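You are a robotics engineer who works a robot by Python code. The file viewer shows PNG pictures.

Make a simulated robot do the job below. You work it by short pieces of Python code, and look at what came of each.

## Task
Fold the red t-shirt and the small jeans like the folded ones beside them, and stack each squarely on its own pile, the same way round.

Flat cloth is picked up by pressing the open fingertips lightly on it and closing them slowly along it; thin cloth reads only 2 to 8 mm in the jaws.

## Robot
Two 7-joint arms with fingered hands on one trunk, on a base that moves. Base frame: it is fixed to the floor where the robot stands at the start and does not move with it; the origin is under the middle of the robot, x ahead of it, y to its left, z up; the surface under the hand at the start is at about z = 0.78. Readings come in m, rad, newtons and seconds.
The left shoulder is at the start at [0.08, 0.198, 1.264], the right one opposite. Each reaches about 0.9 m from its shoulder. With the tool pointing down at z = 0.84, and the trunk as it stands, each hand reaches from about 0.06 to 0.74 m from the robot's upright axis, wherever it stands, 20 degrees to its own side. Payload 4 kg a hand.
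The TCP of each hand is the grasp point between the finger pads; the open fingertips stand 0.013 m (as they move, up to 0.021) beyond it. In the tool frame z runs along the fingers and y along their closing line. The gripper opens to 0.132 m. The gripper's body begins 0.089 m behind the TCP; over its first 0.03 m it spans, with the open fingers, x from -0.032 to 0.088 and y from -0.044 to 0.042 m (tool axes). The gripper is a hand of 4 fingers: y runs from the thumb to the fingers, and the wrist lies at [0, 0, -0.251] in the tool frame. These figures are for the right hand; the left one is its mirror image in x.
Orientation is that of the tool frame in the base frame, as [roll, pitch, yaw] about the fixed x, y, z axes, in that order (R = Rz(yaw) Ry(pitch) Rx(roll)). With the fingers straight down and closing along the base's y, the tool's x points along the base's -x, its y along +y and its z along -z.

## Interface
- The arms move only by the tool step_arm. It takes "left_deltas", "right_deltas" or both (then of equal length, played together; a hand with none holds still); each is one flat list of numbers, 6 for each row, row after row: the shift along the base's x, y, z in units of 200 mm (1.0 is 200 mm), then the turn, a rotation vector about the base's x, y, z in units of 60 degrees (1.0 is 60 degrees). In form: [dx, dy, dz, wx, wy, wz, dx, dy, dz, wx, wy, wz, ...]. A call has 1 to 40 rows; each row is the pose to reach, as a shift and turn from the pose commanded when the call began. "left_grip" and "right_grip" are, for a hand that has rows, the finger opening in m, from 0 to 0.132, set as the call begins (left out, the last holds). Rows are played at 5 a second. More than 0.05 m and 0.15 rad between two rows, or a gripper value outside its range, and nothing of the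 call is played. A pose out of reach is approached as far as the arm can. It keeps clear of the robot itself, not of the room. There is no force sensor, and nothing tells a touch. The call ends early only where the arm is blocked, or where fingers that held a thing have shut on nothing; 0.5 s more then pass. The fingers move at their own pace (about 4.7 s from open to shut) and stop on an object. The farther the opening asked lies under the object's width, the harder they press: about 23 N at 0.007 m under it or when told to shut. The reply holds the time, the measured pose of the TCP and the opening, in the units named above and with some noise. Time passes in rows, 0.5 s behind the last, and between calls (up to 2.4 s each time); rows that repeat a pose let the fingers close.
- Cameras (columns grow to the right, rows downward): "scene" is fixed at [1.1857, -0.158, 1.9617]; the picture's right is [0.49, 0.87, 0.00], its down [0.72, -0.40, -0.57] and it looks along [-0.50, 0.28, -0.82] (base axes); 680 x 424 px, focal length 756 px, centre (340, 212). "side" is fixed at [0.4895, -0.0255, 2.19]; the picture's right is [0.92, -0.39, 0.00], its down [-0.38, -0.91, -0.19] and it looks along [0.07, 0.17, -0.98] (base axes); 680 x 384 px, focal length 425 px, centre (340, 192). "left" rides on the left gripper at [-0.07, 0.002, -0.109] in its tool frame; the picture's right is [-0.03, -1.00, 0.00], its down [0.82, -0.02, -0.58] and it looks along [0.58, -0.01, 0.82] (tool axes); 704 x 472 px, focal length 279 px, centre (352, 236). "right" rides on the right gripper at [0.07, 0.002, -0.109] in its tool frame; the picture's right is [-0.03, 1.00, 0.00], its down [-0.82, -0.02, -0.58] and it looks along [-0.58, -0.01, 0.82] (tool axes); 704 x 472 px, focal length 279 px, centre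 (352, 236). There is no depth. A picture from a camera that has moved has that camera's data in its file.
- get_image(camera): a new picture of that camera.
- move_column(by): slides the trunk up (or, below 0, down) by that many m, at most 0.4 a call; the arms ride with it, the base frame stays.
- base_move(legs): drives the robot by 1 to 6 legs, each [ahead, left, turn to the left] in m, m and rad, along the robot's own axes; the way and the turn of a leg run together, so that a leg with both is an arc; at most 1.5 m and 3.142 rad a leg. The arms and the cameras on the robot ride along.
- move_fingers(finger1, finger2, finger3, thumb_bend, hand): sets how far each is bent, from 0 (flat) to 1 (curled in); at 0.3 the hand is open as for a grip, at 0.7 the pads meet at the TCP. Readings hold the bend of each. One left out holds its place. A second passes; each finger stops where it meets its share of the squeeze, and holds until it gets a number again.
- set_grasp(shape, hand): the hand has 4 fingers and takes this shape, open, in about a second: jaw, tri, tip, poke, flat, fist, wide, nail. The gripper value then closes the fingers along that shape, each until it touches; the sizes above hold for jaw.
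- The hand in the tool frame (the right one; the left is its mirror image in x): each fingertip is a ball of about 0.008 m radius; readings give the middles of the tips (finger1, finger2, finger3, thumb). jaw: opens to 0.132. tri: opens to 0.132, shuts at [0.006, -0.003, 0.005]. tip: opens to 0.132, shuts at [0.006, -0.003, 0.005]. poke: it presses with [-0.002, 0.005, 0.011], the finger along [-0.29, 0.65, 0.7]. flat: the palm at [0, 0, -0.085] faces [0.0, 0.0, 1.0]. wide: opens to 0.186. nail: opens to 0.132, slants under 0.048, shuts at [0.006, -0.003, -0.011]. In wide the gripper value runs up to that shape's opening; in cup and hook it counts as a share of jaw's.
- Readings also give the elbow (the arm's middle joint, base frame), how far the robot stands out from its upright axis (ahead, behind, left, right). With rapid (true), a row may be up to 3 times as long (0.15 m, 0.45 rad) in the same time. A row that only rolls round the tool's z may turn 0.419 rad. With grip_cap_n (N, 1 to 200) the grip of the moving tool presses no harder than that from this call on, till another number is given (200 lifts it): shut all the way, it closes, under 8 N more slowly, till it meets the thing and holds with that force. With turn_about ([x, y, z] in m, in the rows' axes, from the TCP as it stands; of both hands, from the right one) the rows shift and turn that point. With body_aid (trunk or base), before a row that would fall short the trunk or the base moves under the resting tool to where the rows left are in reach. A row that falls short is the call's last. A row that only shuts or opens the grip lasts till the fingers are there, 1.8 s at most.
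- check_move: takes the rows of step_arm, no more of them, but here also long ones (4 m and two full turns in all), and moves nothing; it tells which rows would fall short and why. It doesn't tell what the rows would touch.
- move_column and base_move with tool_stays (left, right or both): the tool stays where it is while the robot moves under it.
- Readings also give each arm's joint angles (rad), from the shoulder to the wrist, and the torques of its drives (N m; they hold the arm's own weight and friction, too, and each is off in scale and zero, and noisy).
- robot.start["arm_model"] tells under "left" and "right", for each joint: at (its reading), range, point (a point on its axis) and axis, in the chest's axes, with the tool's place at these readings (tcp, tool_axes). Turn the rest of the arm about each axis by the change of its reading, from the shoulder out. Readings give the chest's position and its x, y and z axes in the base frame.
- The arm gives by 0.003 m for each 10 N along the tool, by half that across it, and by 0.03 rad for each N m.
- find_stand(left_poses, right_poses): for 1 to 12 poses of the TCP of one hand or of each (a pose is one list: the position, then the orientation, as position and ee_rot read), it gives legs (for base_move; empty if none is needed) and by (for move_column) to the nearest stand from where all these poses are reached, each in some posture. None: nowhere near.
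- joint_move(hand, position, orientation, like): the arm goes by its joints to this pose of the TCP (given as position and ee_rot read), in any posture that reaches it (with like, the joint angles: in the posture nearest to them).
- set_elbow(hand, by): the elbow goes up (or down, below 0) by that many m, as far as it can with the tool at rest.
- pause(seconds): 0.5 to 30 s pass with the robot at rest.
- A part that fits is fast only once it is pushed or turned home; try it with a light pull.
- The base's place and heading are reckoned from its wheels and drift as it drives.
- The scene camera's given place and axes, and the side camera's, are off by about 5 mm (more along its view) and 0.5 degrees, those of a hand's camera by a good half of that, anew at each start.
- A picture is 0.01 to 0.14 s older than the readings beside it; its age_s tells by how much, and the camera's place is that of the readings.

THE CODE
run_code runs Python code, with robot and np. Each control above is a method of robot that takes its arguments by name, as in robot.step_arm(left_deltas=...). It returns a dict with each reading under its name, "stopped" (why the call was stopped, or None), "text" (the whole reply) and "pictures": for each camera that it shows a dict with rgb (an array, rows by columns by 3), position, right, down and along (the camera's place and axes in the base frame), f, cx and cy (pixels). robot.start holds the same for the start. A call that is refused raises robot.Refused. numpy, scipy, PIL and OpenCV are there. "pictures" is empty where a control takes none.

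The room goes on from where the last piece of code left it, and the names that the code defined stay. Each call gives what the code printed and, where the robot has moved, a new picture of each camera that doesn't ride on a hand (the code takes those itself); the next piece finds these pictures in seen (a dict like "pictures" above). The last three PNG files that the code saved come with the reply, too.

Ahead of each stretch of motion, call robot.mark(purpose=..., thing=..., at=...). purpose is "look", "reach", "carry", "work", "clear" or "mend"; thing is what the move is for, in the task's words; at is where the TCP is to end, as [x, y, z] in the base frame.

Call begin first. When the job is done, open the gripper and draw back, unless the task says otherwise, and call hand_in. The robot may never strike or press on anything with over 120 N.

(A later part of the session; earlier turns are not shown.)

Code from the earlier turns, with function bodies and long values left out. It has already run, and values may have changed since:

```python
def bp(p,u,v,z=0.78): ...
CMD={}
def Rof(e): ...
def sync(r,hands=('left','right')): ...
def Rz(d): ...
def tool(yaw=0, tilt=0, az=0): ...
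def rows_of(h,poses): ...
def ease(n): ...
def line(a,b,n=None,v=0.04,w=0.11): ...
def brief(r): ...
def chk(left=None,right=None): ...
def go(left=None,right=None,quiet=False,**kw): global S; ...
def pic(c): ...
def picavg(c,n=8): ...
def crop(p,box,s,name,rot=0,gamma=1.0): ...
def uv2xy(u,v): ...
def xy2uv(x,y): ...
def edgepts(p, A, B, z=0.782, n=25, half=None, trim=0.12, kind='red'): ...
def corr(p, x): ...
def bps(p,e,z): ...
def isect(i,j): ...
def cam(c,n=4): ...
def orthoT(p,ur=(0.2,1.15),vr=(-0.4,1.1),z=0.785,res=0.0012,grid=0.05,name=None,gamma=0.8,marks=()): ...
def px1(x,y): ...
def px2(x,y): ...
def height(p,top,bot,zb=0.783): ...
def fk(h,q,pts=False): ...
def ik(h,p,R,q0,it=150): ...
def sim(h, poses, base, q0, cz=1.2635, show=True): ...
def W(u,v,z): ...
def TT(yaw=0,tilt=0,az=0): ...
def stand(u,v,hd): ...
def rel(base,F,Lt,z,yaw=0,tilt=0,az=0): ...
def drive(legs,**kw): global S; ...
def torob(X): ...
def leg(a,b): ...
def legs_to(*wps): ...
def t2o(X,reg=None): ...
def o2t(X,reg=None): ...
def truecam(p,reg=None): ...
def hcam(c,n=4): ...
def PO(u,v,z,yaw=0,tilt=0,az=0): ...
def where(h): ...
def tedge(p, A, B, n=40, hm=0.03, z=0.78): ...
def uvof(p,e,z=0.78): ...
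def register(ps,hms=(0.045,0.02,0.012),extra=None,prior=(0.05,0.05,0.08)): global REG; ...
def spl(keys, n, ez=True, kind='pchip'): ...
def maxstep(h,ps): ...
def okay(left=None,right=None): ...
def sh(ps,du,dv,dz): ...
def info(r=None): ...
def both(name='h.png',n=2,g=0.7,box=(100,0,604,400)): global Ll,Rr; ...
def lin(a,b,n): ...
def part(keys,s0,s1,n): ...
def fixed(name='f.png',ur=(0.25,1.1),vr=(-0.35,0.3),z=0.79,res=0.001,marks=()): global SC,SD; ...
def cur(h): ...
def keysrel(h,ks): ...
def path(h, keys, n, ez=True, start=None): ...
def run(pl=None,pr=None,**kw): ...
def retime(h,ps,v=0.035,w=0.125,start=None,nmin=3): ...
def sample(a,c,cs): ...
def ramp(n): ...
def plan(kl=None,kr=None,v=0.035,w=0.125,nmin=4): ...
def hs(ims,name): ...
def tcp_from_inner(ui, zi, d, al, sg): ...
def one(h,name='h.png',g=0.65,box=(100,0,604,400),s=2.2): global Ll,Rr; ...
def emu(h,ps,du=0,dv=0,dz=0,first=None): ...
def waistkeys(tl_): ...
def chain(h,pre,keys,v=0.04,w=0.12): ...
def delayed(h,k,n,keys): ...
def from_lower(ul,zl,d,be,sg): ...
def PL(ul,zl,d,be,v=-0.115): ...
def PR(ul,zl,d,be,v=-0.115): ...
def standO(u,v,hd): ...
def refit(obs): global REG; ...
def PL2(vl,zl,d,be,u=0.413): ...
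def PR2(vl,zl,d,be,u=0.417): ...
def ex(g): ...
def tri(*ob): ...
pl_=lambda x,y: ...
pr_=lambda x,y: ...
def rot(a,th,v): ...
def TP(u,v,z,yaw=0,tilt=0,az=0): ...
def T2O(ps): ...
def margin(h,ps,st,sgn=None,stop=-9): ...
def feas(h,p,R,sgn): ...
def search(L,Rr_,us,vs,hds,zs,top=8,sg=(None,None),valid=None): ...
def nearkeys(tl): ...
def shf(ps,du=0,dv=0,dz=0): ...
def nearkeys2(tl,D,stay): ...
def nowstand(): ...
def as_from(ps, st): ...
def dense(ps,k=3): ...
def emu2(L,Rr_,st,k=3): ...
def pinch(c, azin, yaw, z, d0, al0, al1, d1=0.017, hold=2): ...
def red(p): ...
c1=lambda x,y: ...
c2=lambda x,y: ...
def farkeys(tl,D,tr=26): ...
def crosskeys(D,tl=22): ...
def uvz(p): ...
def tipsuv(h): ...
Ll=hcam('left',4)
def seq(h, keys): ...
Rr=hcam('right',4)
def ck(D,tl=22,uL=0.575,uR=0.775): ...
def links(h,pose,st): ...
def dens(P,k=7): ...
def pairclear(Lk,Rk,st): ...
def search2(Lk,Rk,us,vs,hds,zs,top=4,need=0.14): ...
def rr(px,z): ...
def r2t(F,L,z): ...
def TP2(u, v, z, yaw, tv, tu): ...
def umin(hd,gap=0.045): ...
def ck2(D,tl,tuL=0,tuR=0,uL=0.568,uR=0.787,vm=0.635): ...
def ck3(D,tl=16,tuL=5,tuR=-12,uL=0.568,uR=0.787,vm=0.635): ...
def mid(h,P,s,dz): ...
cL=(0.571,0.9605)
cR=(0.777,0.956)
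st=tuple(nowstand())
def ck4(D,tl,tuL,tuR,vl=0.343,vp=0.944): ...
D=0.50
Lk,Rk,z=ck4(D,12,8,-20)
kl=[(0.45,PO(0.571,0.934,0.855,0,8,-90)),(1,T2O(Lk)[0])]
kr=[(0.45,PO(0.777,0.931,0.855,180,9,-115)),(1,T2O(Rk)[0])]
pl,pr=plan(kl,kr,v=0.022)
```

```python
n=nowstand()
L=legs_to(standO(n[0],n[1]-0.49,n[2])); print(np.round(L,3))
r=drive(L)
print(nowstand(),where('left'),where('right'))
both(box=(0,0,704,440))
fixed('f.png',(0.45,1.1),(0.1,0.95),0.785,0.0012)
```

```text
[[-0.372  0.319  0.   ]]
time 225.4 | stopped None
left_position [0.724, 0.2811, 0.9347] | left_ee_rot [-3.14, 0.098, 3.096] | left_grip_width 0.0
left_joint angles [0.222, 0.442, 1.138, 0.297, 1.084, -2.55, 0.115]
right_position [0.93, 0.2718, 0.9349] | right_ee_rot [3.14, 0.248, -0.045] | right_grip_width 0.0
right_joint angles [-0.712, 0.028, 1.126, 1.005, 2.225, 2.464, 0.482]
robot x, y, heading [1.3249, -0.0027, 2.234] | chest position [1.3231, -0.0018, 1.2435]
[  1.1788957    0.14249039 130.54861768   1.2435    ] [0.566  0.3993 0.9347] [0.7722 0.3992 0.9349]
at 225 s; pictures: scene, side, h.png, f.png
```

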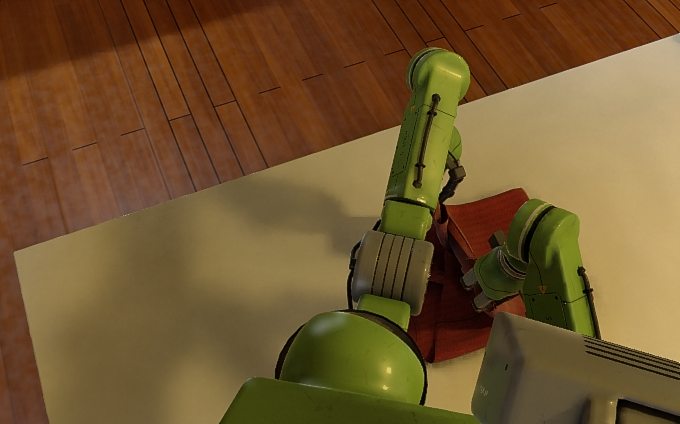

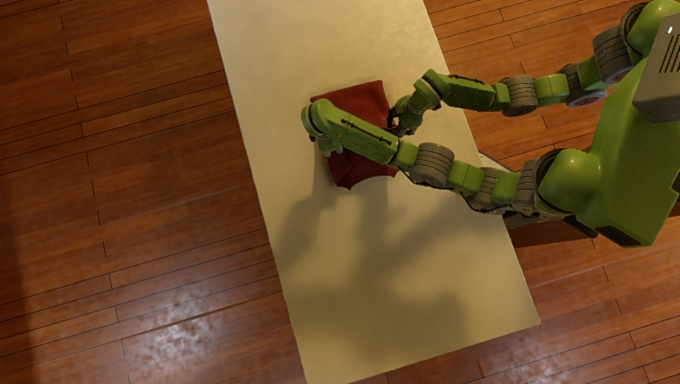

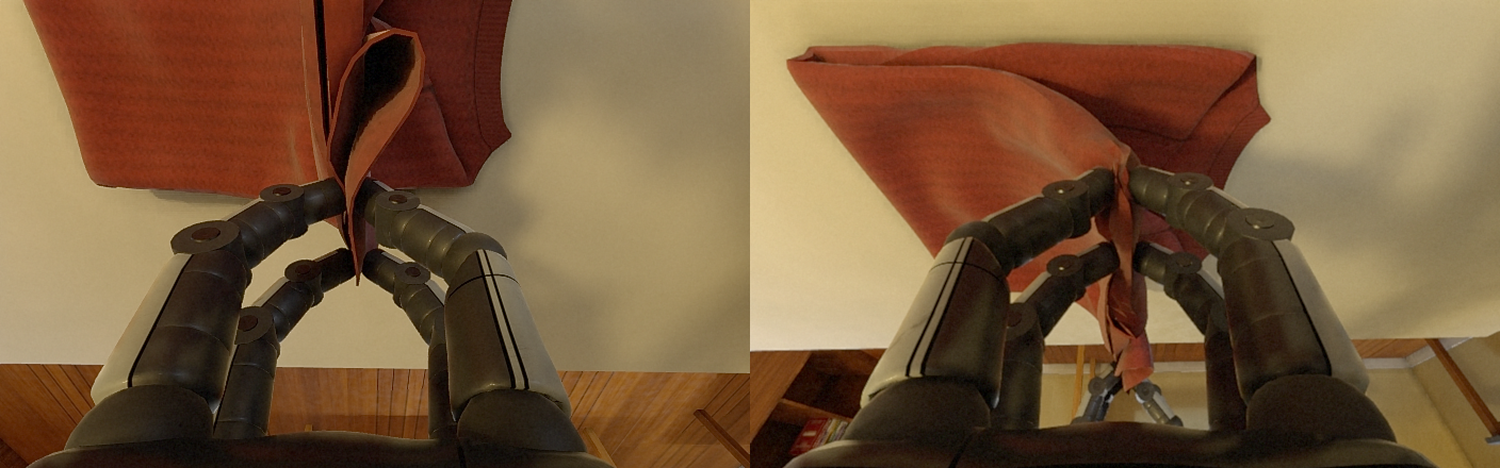

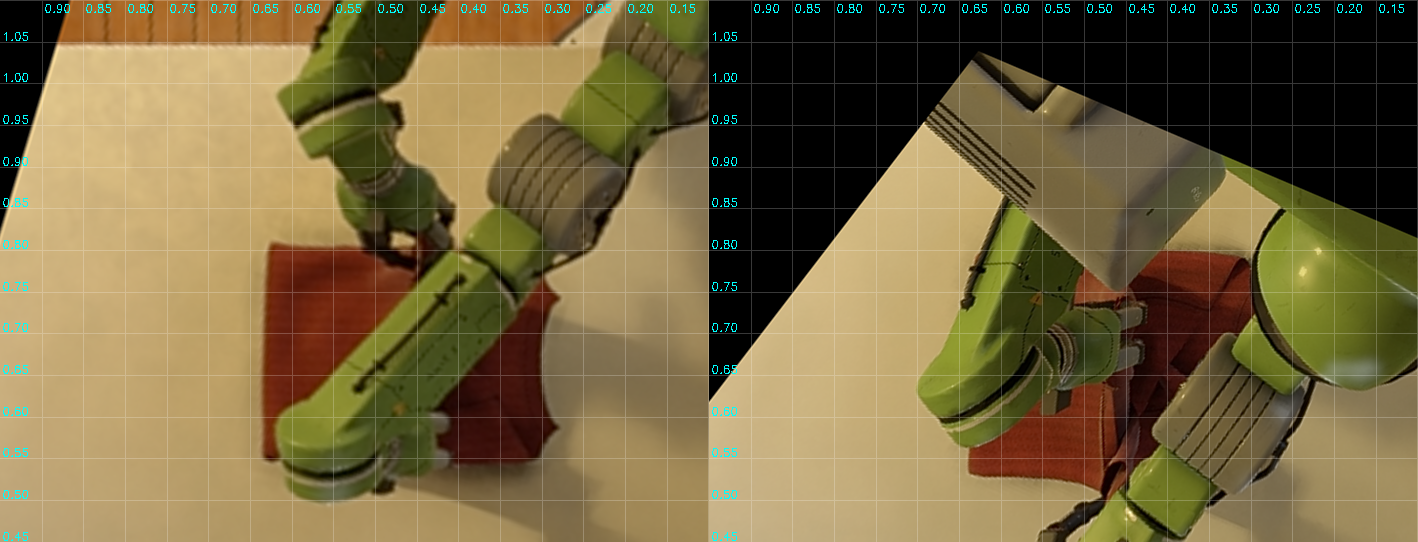

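```python
a=orthoT(Ll,ur=(0.24,0.86),vr=(0.2,0.72),z=0.784,res=0.0008,grid=0.05,gamma=0.7)
b=orthoT(Rr,ur=(0.24,0.86),vr=(0.2,0.72),z=0.784,res=0.0008,grid=0.05,gamma=0.7)
hs([a,b],'o.png')
```

```text
at 225 s; pictures: o.png
```

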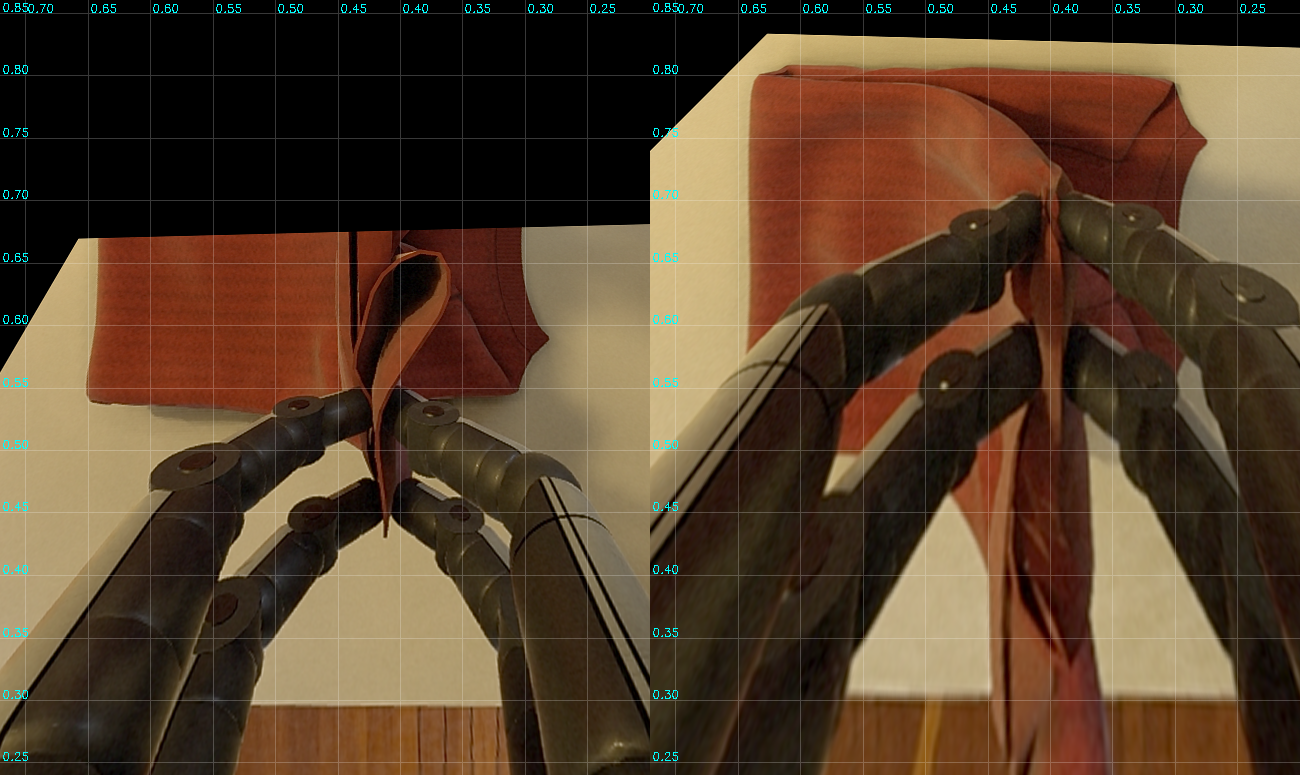

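```python
def P2(*a): return T2O([TP2(*a)])[0]
kl=[(0.5,P2(0.568,0.366,0.882,0,6,7)),(1,P2(0.568,0.343,0.824,0,12,8))]
kr=[(0.5,P2(0.772,0.364,0.882,180,6,-17)),(1,P2(0.772,0.341,0.824,180,12,-20))]
pl,pr=plan(kl,kr,v=0.02)
r=run(pl,pr)
both(box=(60,0,644,400))
```

```text
left [0.568  0.3436 0.8242] dev [0.0001 0.0006 0.0002] w 0.0 q [ 0.41  0.1   1.06  0.6   1.06 -2.26 -0.25] tq [12.53, 14.01, 6.61] elb 1.044
right [0.7722 0.3417 0.8241] dev [0.0003 0.0007 0.0001] w 0.0 q [-0.96 -0.09  0.8   1.24  2.25  1.98  0.97] tq [12.48, 11.07, 7.15] elb 0.974
at 228 s; pictures: scene, side, h.png
```

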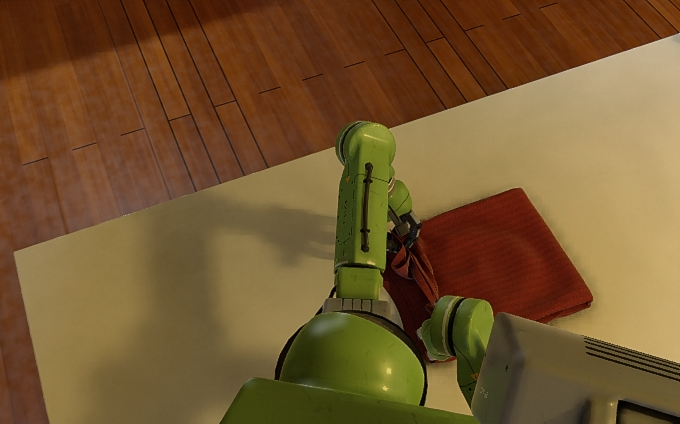

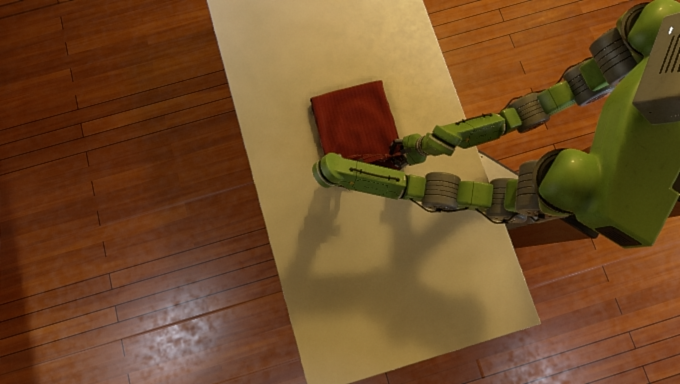

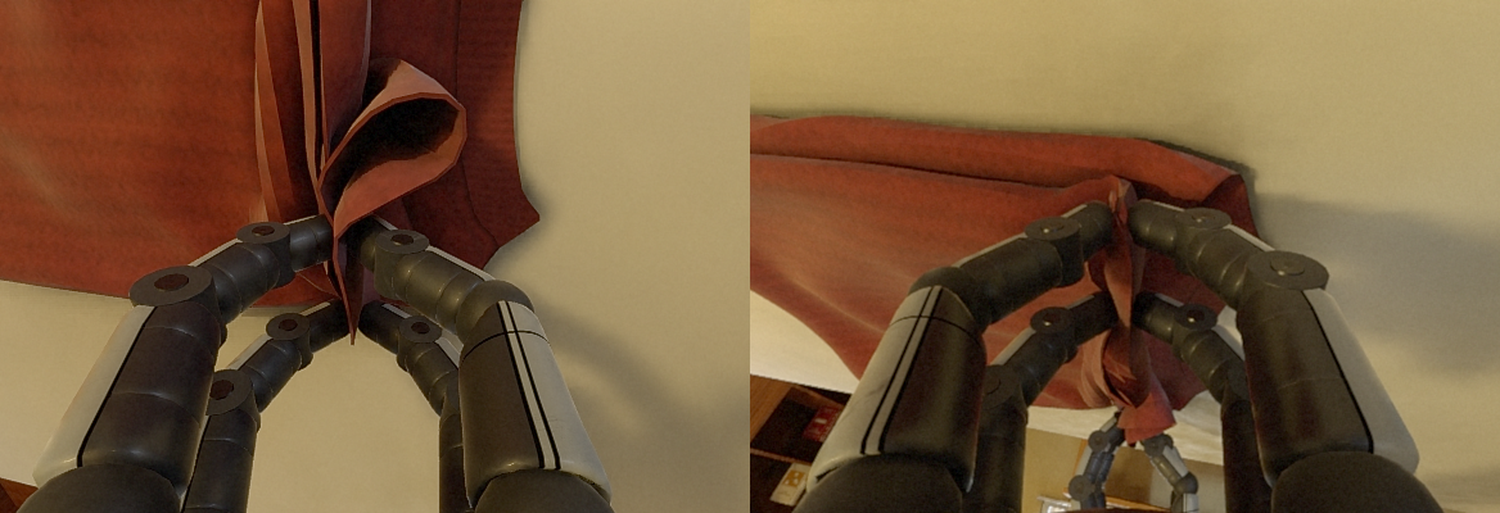

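```python
pl=seq('left',[(4,P2(0.568,0.331,0.821,0,7,8)),(10,P2(0.568,0.282,0.816,0,1,8)),(13,P2(0.567,0.270,0.838,0,0,8)),(15,P2(0.566,0.274,0.862,0,0,8))])
pr=seq('right',[(4,P2(0.772,0.330,0.822,180,7,-20)),(10,P2(0.772,0.284,0.818,180,0,-20)),(13,P2(0.774,0.272,0.840,180,-2,-20)),(15,P2(0.776,0.276,0.862,180,-3,-20))])
robot.mark(purpose='clear',thing='red t-shirt',at=[float(x) for x in pl[-1][0]])
r=run(pl,pr,left_grip=0.026,right_grip=0.026)
both(box=(0,0,704,440))
fixed('f.png',(0.45,0.9),(0.2,0.72),0.795,0.0007)
```

```text
left [0.5663 0.2746 0.8621] dev [0.0003 0.0006 0.0001] w 0.0265 q [ 0.44  0.07  1.2   0.57  1.11 -2.58 -0.08] tq [12.44, 14.35, 5.94] elb 1.065
right [0.7768 0.2769 0.8616] dev [ 0.0009  0.0009 -0.0004] w 0.025 q [-0.97 -0.07  0.85  1.29  2.42  2.12  0.95] tq [12.54, 11.28, 6.74] elb 0.985
at 231 s; pictures: scene, side, h.png, f.png
```

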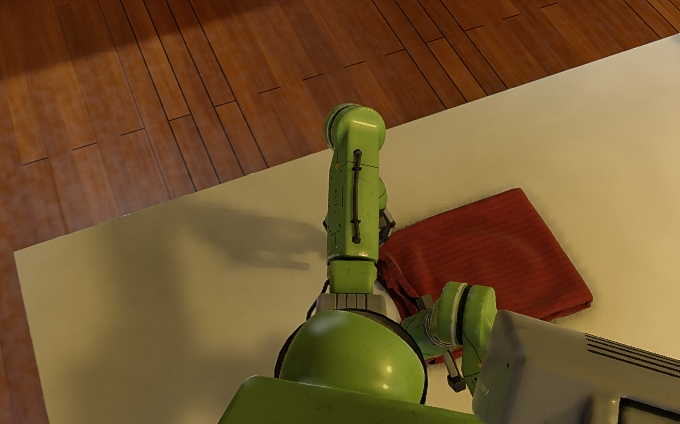

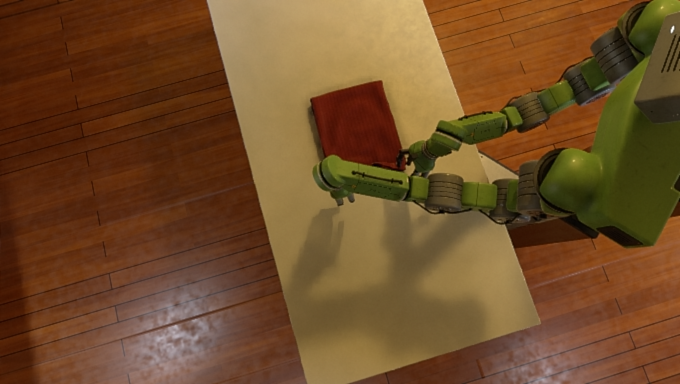

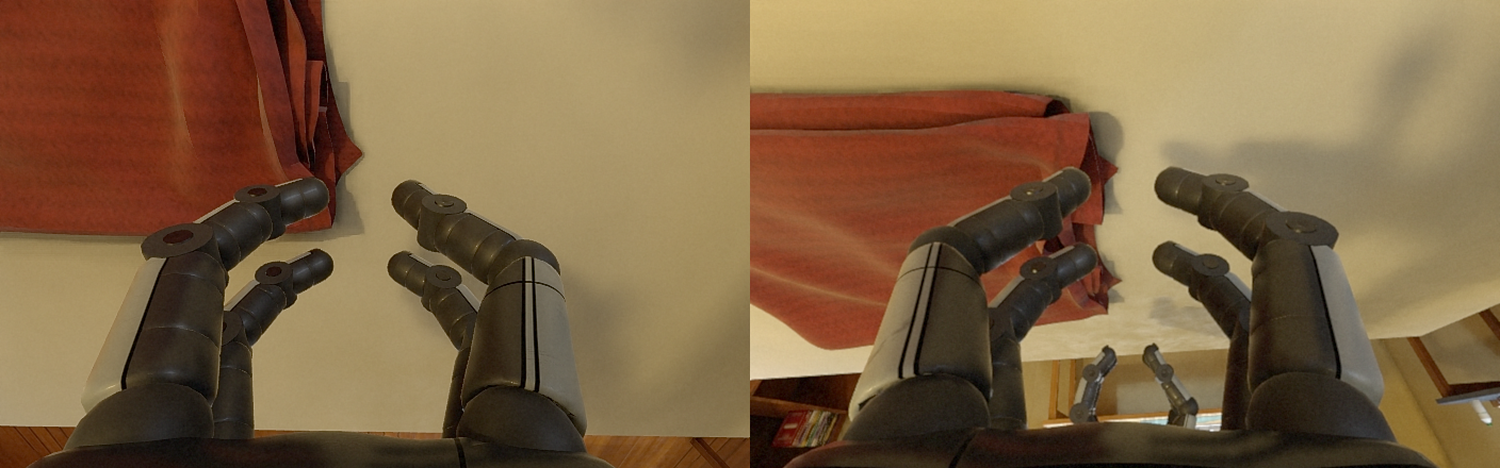

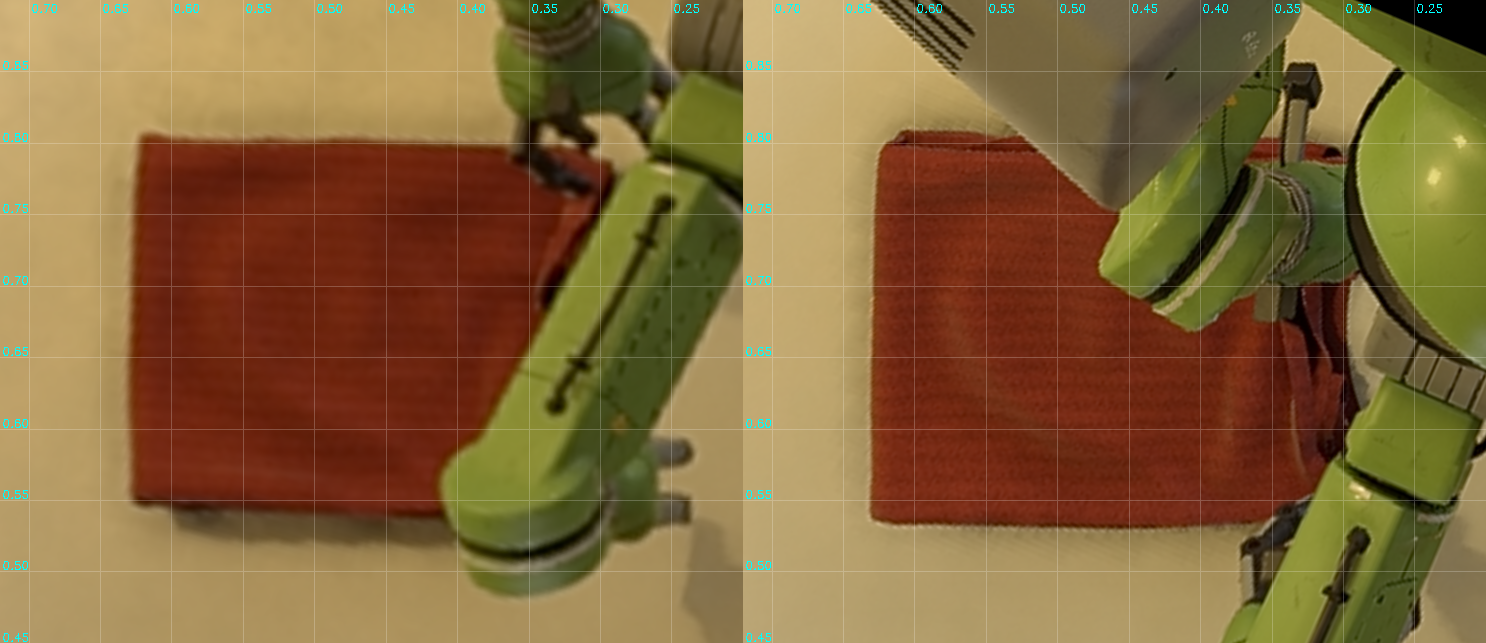

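```python
Ll=hcam('left',4); Rr=hcam('right',4)
crop(Ll,(160,0,380,250),4.5,'l.png',0,0.55)
crop(Rr,(150,60,400,340),4,'r.png',0,0.55)
```

```text
at 231 s; pictures: l.png, r.png
```

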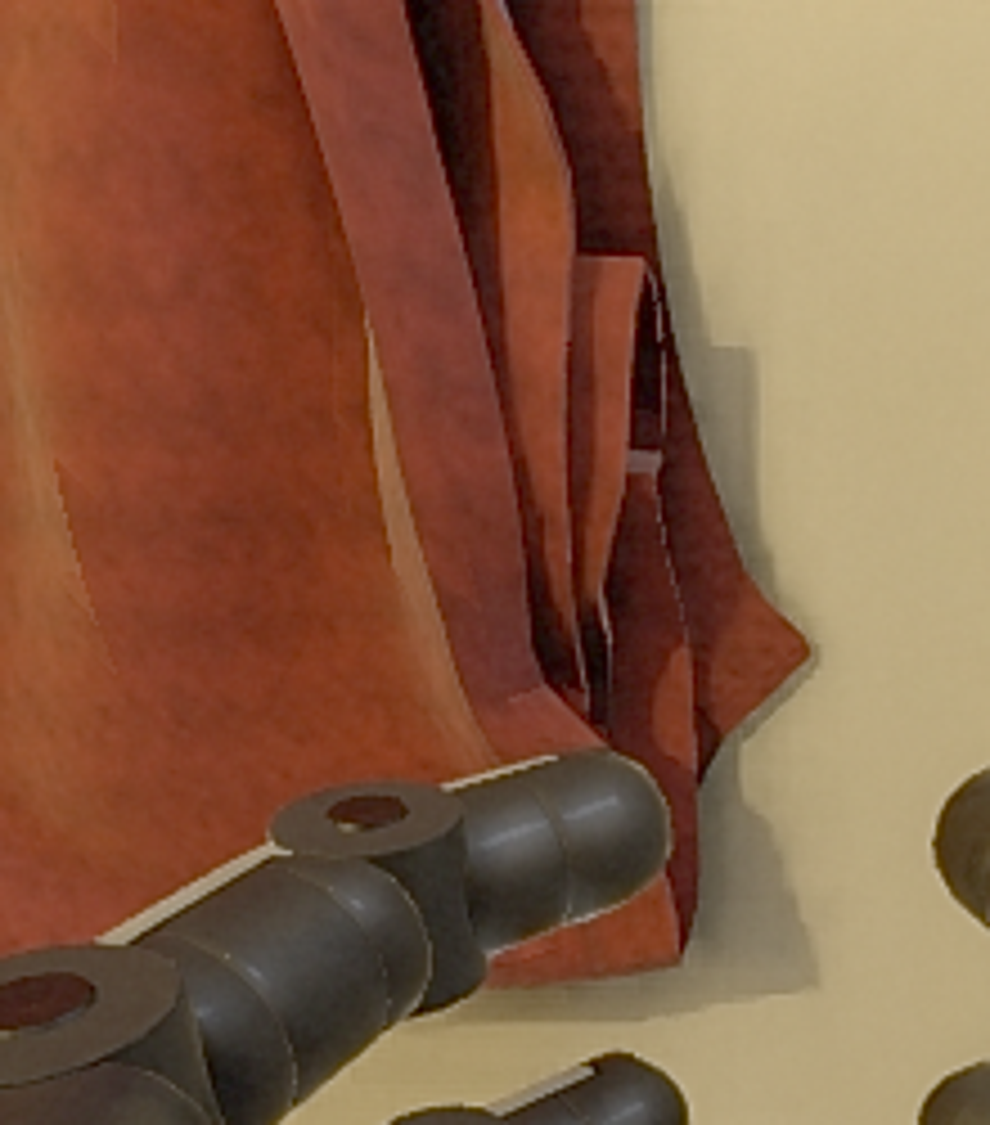

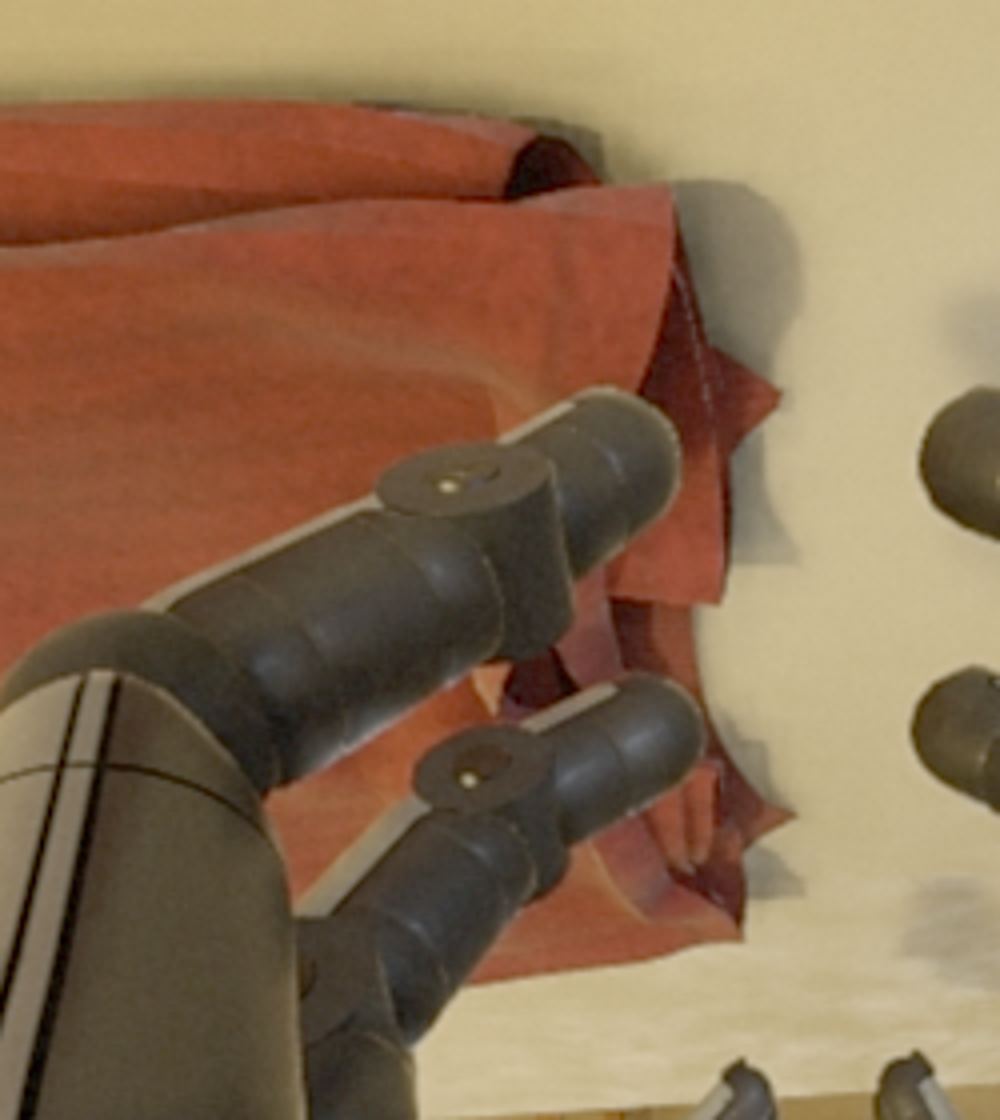

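```python
zc=nowstand()[3]
# laying on the pile, heading 180
def laykeys(t0,t1,u0=0.65,u1=0.972,vc=1.313,hw=0.10):
    ks=[(u0,1.21,t0+3),(u0+0.01,1.125,t0),((u0+u1)/2+0.01,0.985,(t0+t1)/2),(u1,0.845,t1)]
    return [TP(u,vc-hw,z,90,t,180) for u,z,t in ks],[TP(u,vc+hw,z,-90,t,180) for u,z,t in ks]
for t0,t1 in ((60,45),(70,45),(70,40),(80,45),(80,50),(60,35)):
    Lk,Rk=laykeys(t0,t1); print(t0,t1,end=' ')
    o=search2(Lk,Rk,np.arange(1.45,1.68,0.01),(1.313,),(180,),(zc,1.30,1.36),top=1)
    o=[x for x in o if x[3][3]==zc][0]; print('     same chest',np.round(o[3],3),pairclear(Lk,Rk,o[3])[0].round(2))
# pick-up
def pickkeys(tg,uL=0.575,uR=0.77):
    ks=[(0.612,0.87,-12),(0.610,0.80,-13),(0.59,0.80,-tg),(0.58,0.90,-5),(0.58,1.0,20),(0.60,1.13,45)]
    return [TP2(uL,v,z,0,t,0) for v,z,t in ks],[TP2(uR,v,z,180,t,0) for v,z,t in ks]
for tg in (25,32):
    Lk,Rk=pickkeys(tg)
    for hd in (120,130,140,150):
        print(tg,hd,end=' '); o=search2(Lk[:4],Rk[:4],(umin(hd),),np.arange(0.2,0.7,0.02),(hd,),(zc,),top=1); print('    ',[x.round(2) for x in pairclear(Lk,Rk,o[0][3])])
```

```text
60 45 [0.114 0.114 0.2  ] [  1.58    1.313 180.      1.3  ]
     same chest [  1.58    1.313 180.      1.247] [0.08 0.15 0.33 0.11]
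70 45 [0.162 0.162 0.2  ] [  1.59    1.313 180.      1.3  ]
     same chest [  1.59    1.313 180.      1.247] [0.16 0.16 0.29 0.16]
70 40 [0.172 0.172 0.2  ] [  1.58    1.313 180.      1.3  ]
     same chest [  1.58    1.313 180.      1.247] [0.18 0.17 0.32 0.19]
80 45 [0.162 0.162 0.2  ] [  1.59    1.313 180.      1.247]
     same chest [  1.59    1.313 180.      1.247] [0.23 0.26 0.27 0.16]
80 50 [0.139 0.139 0.2  ] [  1.6     1.313 180.      1.247]
     same chest [  1.6     1.313 180.      1.247] [0.16 0.18 0.25 0.14]
60 35 [0.179 0.179 0.2  ] [  1.56    1.313 180.      1.247]
     same chest [  1.56    1.313 180.      1.247] [0.21 0.2  0.39 0.18]
25 120 [0.007 0.019 0.116] [  1.198   0.32  120.      1.247]
     [array([0.32, 0.23, 0.02, 0.31, 0.21, 0.19]), array([0.13, 0.13, 0.14, 0.12, 0.11, 0.13])]
25 130 [0.07  0.109 0.127] [  1.177   0.32  130.      1.247]
     [array([0.34, 0.32, 0.11, 0.33, 0.22, 0.09]), array([0.14, 0.14, 0.15, 0.13, 0.12, 0.14])]
25 140 [0.072 0.182 0.127] [  1.155   0.36  140.      1.247]
     [array([ 0.28,  0.37,  0.18,  0.22, -0.04, -0.18]), array([0.])]
25 150 [0.091 0.091 0.13 ] [  1.13    0.38  150.      1.247]
     [array([ 0.14,  0.26,  0.14,  0.09, -0.33]), array([0.])]
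32 120 [-0.69  -0.124  0.   ] [  1.198   0.34  120.      1.247]
     [array([ 0.33,  0.26, -0.12]), array([0.])]
32 130 [0.029 0.029 0.122] [  1.177   0.34  130.      1.247]
     [array([0.33, 0.37, 0.03, 0.32, 0.2 , 0.06]), array([0.13, 0.14, 0.16, 0.12, 0.11, 0.13])]
32 140 [0.045 0.101 0.122] [  1.155   0.38  140.      1.247]
     [array([ 0.3 ,  0.36,  0.1 ,  0.23, -0.02, -0.31]), array([0.])]
32 150 [0.058 0.058 0.126] [  1.13    0.4   150.      1.247]
     [array([ 0.13,  0.25,  0.06,  0.09, -0.35]), array([0.])]
at 231 s; pictures: none, as the robot has not moved
```

```python
def pickkeys(tg,uL=0.568,uR=0.777):
    ks=[(0.612,0.86,-14,0.4),(0.608,0.80,-13,0),(0.588,0.80,-tg,0),(0.575,0.90,-10,0.7),(0.575,1.0,15,1),(0.60,1.13,45,1)]
    return [TP2(uL,v,z,0,t,4*s) for v,z,t,s in ks],[TP2(uR,v,z,180,t,-13*s) for v,z,t,s in ks]
for tg in (24,28):
    Lk,Rk=pickkeys(tg)
    for hd in (126,130.5,135):
        print(tg,hd,end=' '); o=search2(Lk[:5],Rk[:5],(umin(hd),),np.arange(0.2,0.5,0.01),(hd,),(zc,),top=1,need=0.135); print('    ',[x.round(3) for x in pairclear(Lk,Rk,o[0][3])])
Lk,Rk=pickkeys(27)
for v in (0.32,0.335,0.35):
    st=(1.178,v,130.5,zc); print(v,emu2(Lk,Rk,st,k=5))
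print('now',pairclear([TP2(0.566,0.274,0.862,0,0,8)],[TP2(0.776,0.276,0.862,180,-3,-20)],tuple(nowstand())))
```

```text
24 126 [0.19  0.19  0.144] [  1.186   0.33  126.      1.247]
     [array([0.323, 0.362, 0.19 , 0.245, 0.191, 0.25 ]), array([0.16 , 0.144, 0.151, 0.155, 0.146, 0.164])]
24 130.5 [0.182 0.182 0.146] [  1.176   0.34  130.5     1.247]
     [array([0.32 , 0.367, 0.213, 0.245, 0.182, 0.161]), array([0.163, 0.146, 0.153, 0.158, 0.149, 0.169])]
24 135 [0.155 0.155 0.148] [  1.166   0.35  135.      1.247]
     [array([0.321, 0.372, 0.204, 0.246, 0.155, 0.081]), array([0.165, 0.148, 0.156, 0.16 , 0.153, 0.171])]
28 126 [0.122 0.122 0.133] [  1.186   0.36  126.      1.247]
     [array([0.314, 0.373, 0.122, 0.244, 0.131, 0.192]), array([0.153, 0.136, 0.146, 0.145, 0.133, 0.147])]
28 130.5 [0.158 0.158 0.143] [  1.176   0.35  130.5     1.247]
     [array([0.323, 0.372, 0.161, 0.236, 0.158, 0.163]), array([0.161, 0.143, 0.156, 0.154, 0.146, 0.166])]
28 135 [0.144 0.144 0.145] [  1.166   0.36  135.      1.247]
     [array([0.32 , 0.371, 0.15 , 0.234, 0.144, 0.063]), array([0.162, 0.145, 0.158, 0.157, 0.149, 0.168])]
0.32 ok
0.335 ok
0.35 ok
now (array([0.30095771]), array([0.14471816]))
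at 231 s; pictures: scene, side
```

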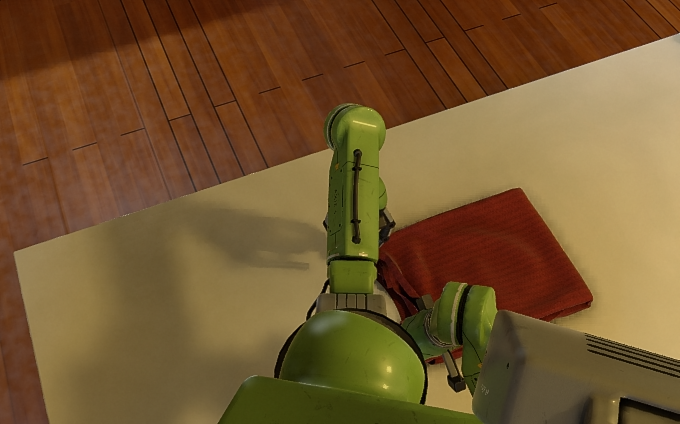

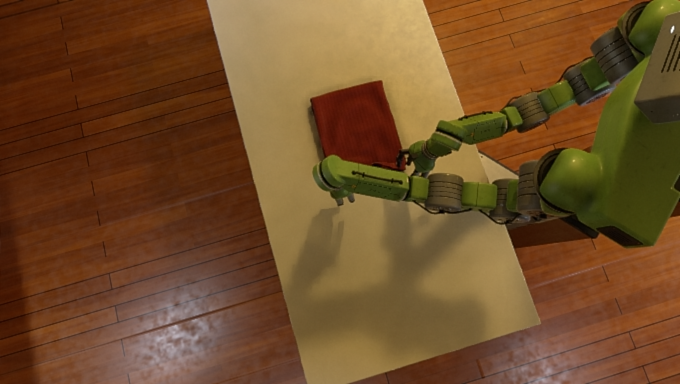

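```python
n=nowstand()
robot.mark(purpose='reach',thing='red t-shirt',at=[float(x) for x in PO(0.568,0.608,0.80)[0]])
r=drive(legs_to(standO(1.181,0.345,n[2])))
print(nowstand(),where('left'),where('right'))
pl,pr=plan([(0.6,P2(0.568,0.57,0.868,0,-9,3)),(1,P2(0.568,0.610,0.848,0,-13,0))],[(0.6,P2(0.777,0.57,0.868,180,-10,-8)),(1,P2(0.777,0.606,0.848,180,-13,0))],v=0.03)
r=run(pl,pr,left_grip=0.056,right_grip=0.056)
both(box=(0,0,704,440))
fixed('f.png',(0.45,0.9),(0.2,0.72),0.795,0.0007)
print(tipsuv('left').round(4)); print(tipsuv('right').round(4))
a=orthoT(Ll,ur=(0.48,0.68),vr=(0.48,0.70),z=0.793,res=0.0003,grid=0.02,gamma=0.7,marks=tipsuv('left')[:,:2])
b=orthoT(Rr,ur=(0.66,0.86),vr=(0.48,0.70),z=0.793,res=0.0003,grid=0.02,gamma=0.7,marks=tipsuv('right')[:,:2])
hs([a,b],'o.png')
```

```text
time 233.3 | stopped None
left_position [0.728, 0.3601, 0.8619] | left_ee_rot [-3.142, 0.138, 3.1] | left_grip_width 0.0265
left_joint angles [0.443, 0.068, 1.204, 0.574, 1.112, -2.583, -0.077]
right_position [0.9377, 0.3532, 0.8616] | right_ee_rot [3.086, 0.347, -0.058] | right_grip_width 0.025
right_joint angles [-0.967, -0.072, 0.846, 1.293, 2.426, 2.122, 0.951]
robot x, y, heading [1.3365, 0.1982, 2.235] | chest position [1.3327, 0.2022, 1.2471]
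[  1.18154647   0.34370754 130.60591346   1.2471    ] [0.5664 0.4784 0.8619] [0.7762 0.4808 0.8616]
left [0.5678 0.6099 0.848 ] dev [-0.0002 -0.0001  0.    ] w 0.0551 q [ 0.1   0.52  0.76  0.43  0.71 -2.37  0.04] tq [16.04, 14.84, 6.49] elb 1.088
right [0.7775 0.6051 0.8482] dev [ 0.0005 -0.0009  0.0002] w 0.0551 q [-0.61  0.27  0.82  0.77  2.42  2.46  0.44] tq [18.12, 11.38, 6.61] elb 1.041
[[0.5854 0.6425 0.835 ]
 [0.5489 0.6436 0.8349]
 [0.5495 0.5738 0.8509]
 [0.5862 0.5751 0.8512]]
[[0.7954 0.5689 0.8525]
 [0.7599 0.5699 0.8513]
 [0.7592 0.6392 0.8348]
 [0.796  0.6387 0.8337]]
at 235 s; pictures: scene, side, h.png, f.png, o.png
```

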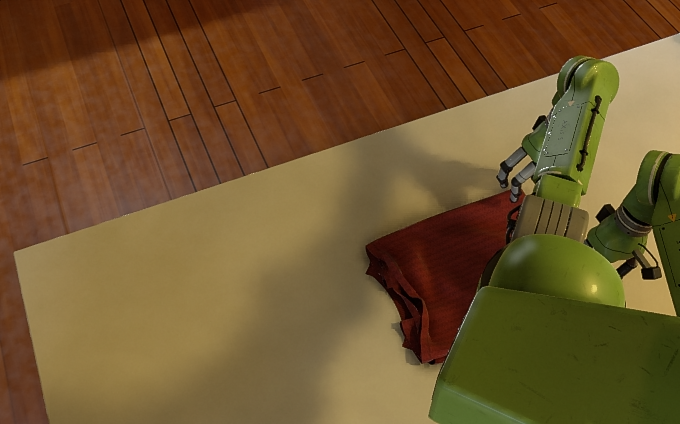

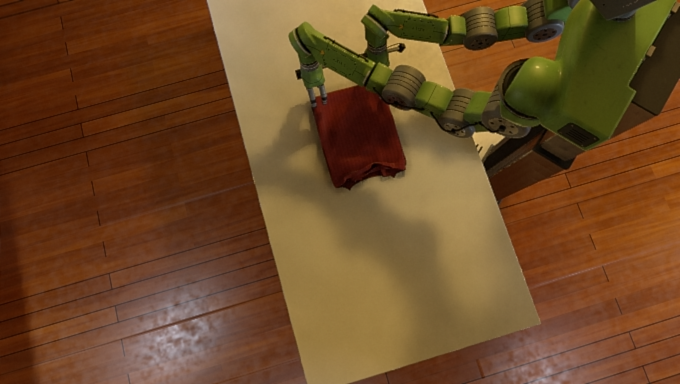

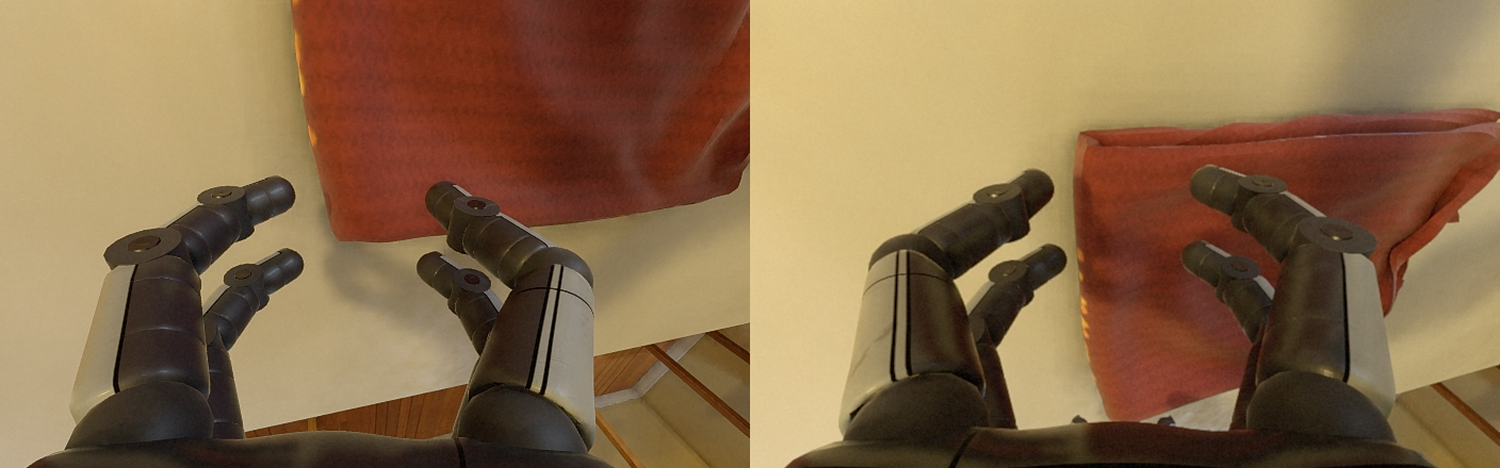

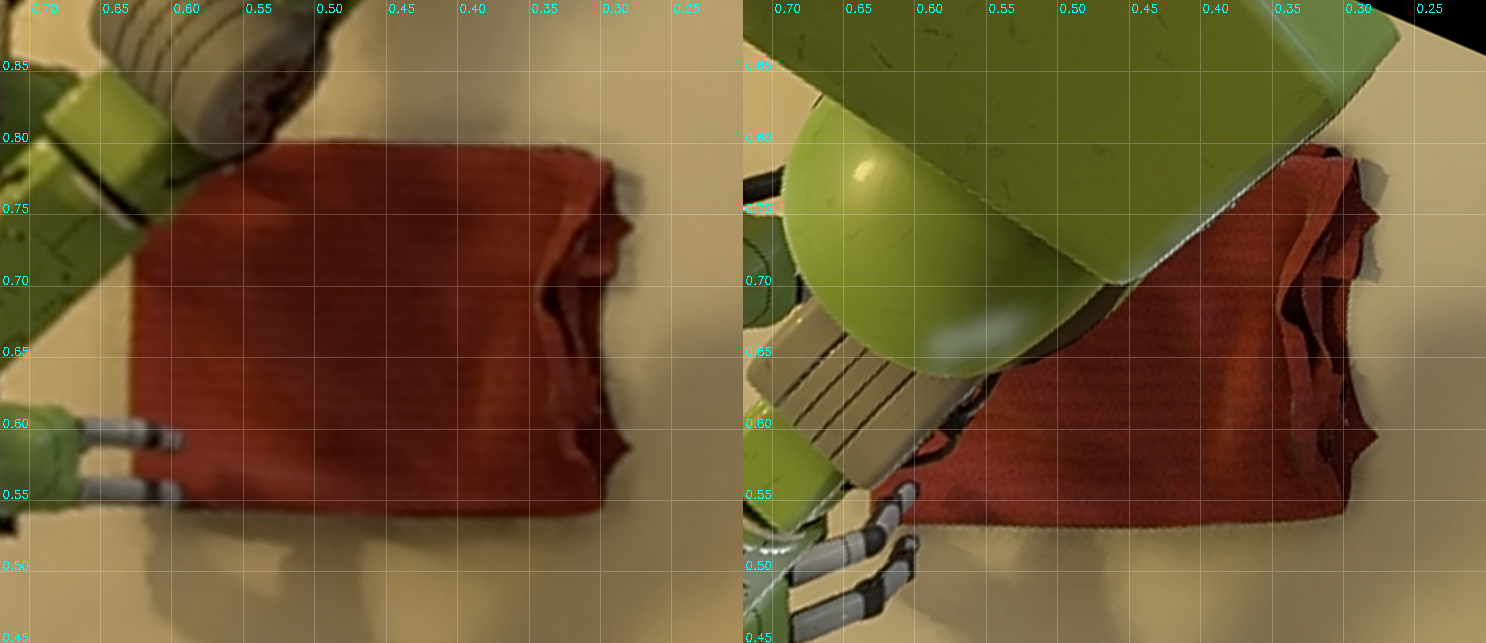

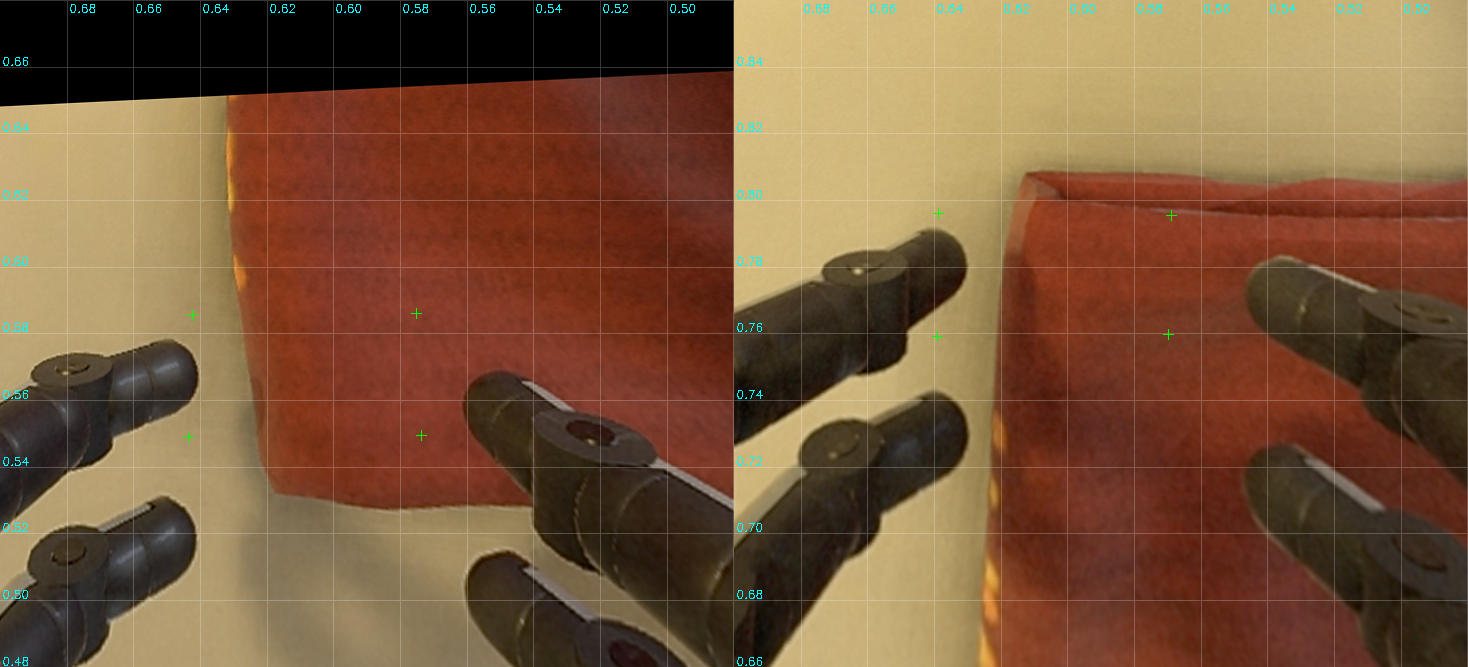

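```python
GR={'left':(0.572,0.627+0.009,0),'right':(0.772,0.620+0.009,180)}
def scoop_pose(h,d,be,zl=0.7868,d0=0.066,be0=13):
    u,vo,yaw=GR[h]; vi=vo-d0*np.cos(np.radians(be0)); vl=vi+d*np.cos(np.radians(be))
    a=np.radians(be); zt=np.array([-np.sin(a),-np.cos(a)]); e=np.array([np.cos(a),-np.sin(a)])
    c=np.array([vl,zl])-d/2*e-0.005*zt
    return PO(u,c[0],c[1],yaw,be,-90)
pl=line(CMD['left'],scoop_pose('left',0.066,13),n=7); pr=line(CMD['right'],scoop_pose('right',0.066,13),n=7)
print(uvz(pl[-1][0]),uvz(pr[-1][0]))
r=run(pl,pr,left_grip=0.05,right_grip=0.05)
both(box=(140,40,564,370))
print(tipsuv('left').round(4)); print(tipsuv('right').round(4))
```

```text
[0.572 0.605 0.799] [0.772 0.598 0.799]
left [0.572  0.6046 0.8013] dev [ 0.     -0.0003  0.0022] w 0.0497 q [ 0.11  0.5   0.66  0.48  0.62 -2.23 -0.04] tq [13.08, 12.51, 5.37] elb 1.065
right [0.7718 0.598  0.8015] dev [-0.0002  0.0001  0.0024] w 0.051 q [-0.63  0.32  0.66  0.8   2.54  2.28  0.56] tq [15.97, 9.87, 4.29] elb 1.023
[[0.5897 0.6351 0.7892]
 [0.5545 0.6346 0.79  ]
 [0.5544 0.5713 0.8032]
 [0.5897 0.5715 0.8037]]
[[0.7903 0.5649 0.8038]
 [0.7544 0.5647 0.8047]
 [0.7541 0.6285 0.7898]
 [0.7908 0.6292 0.7889]]
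at 237 s; pictures: scene, side, h.png
```

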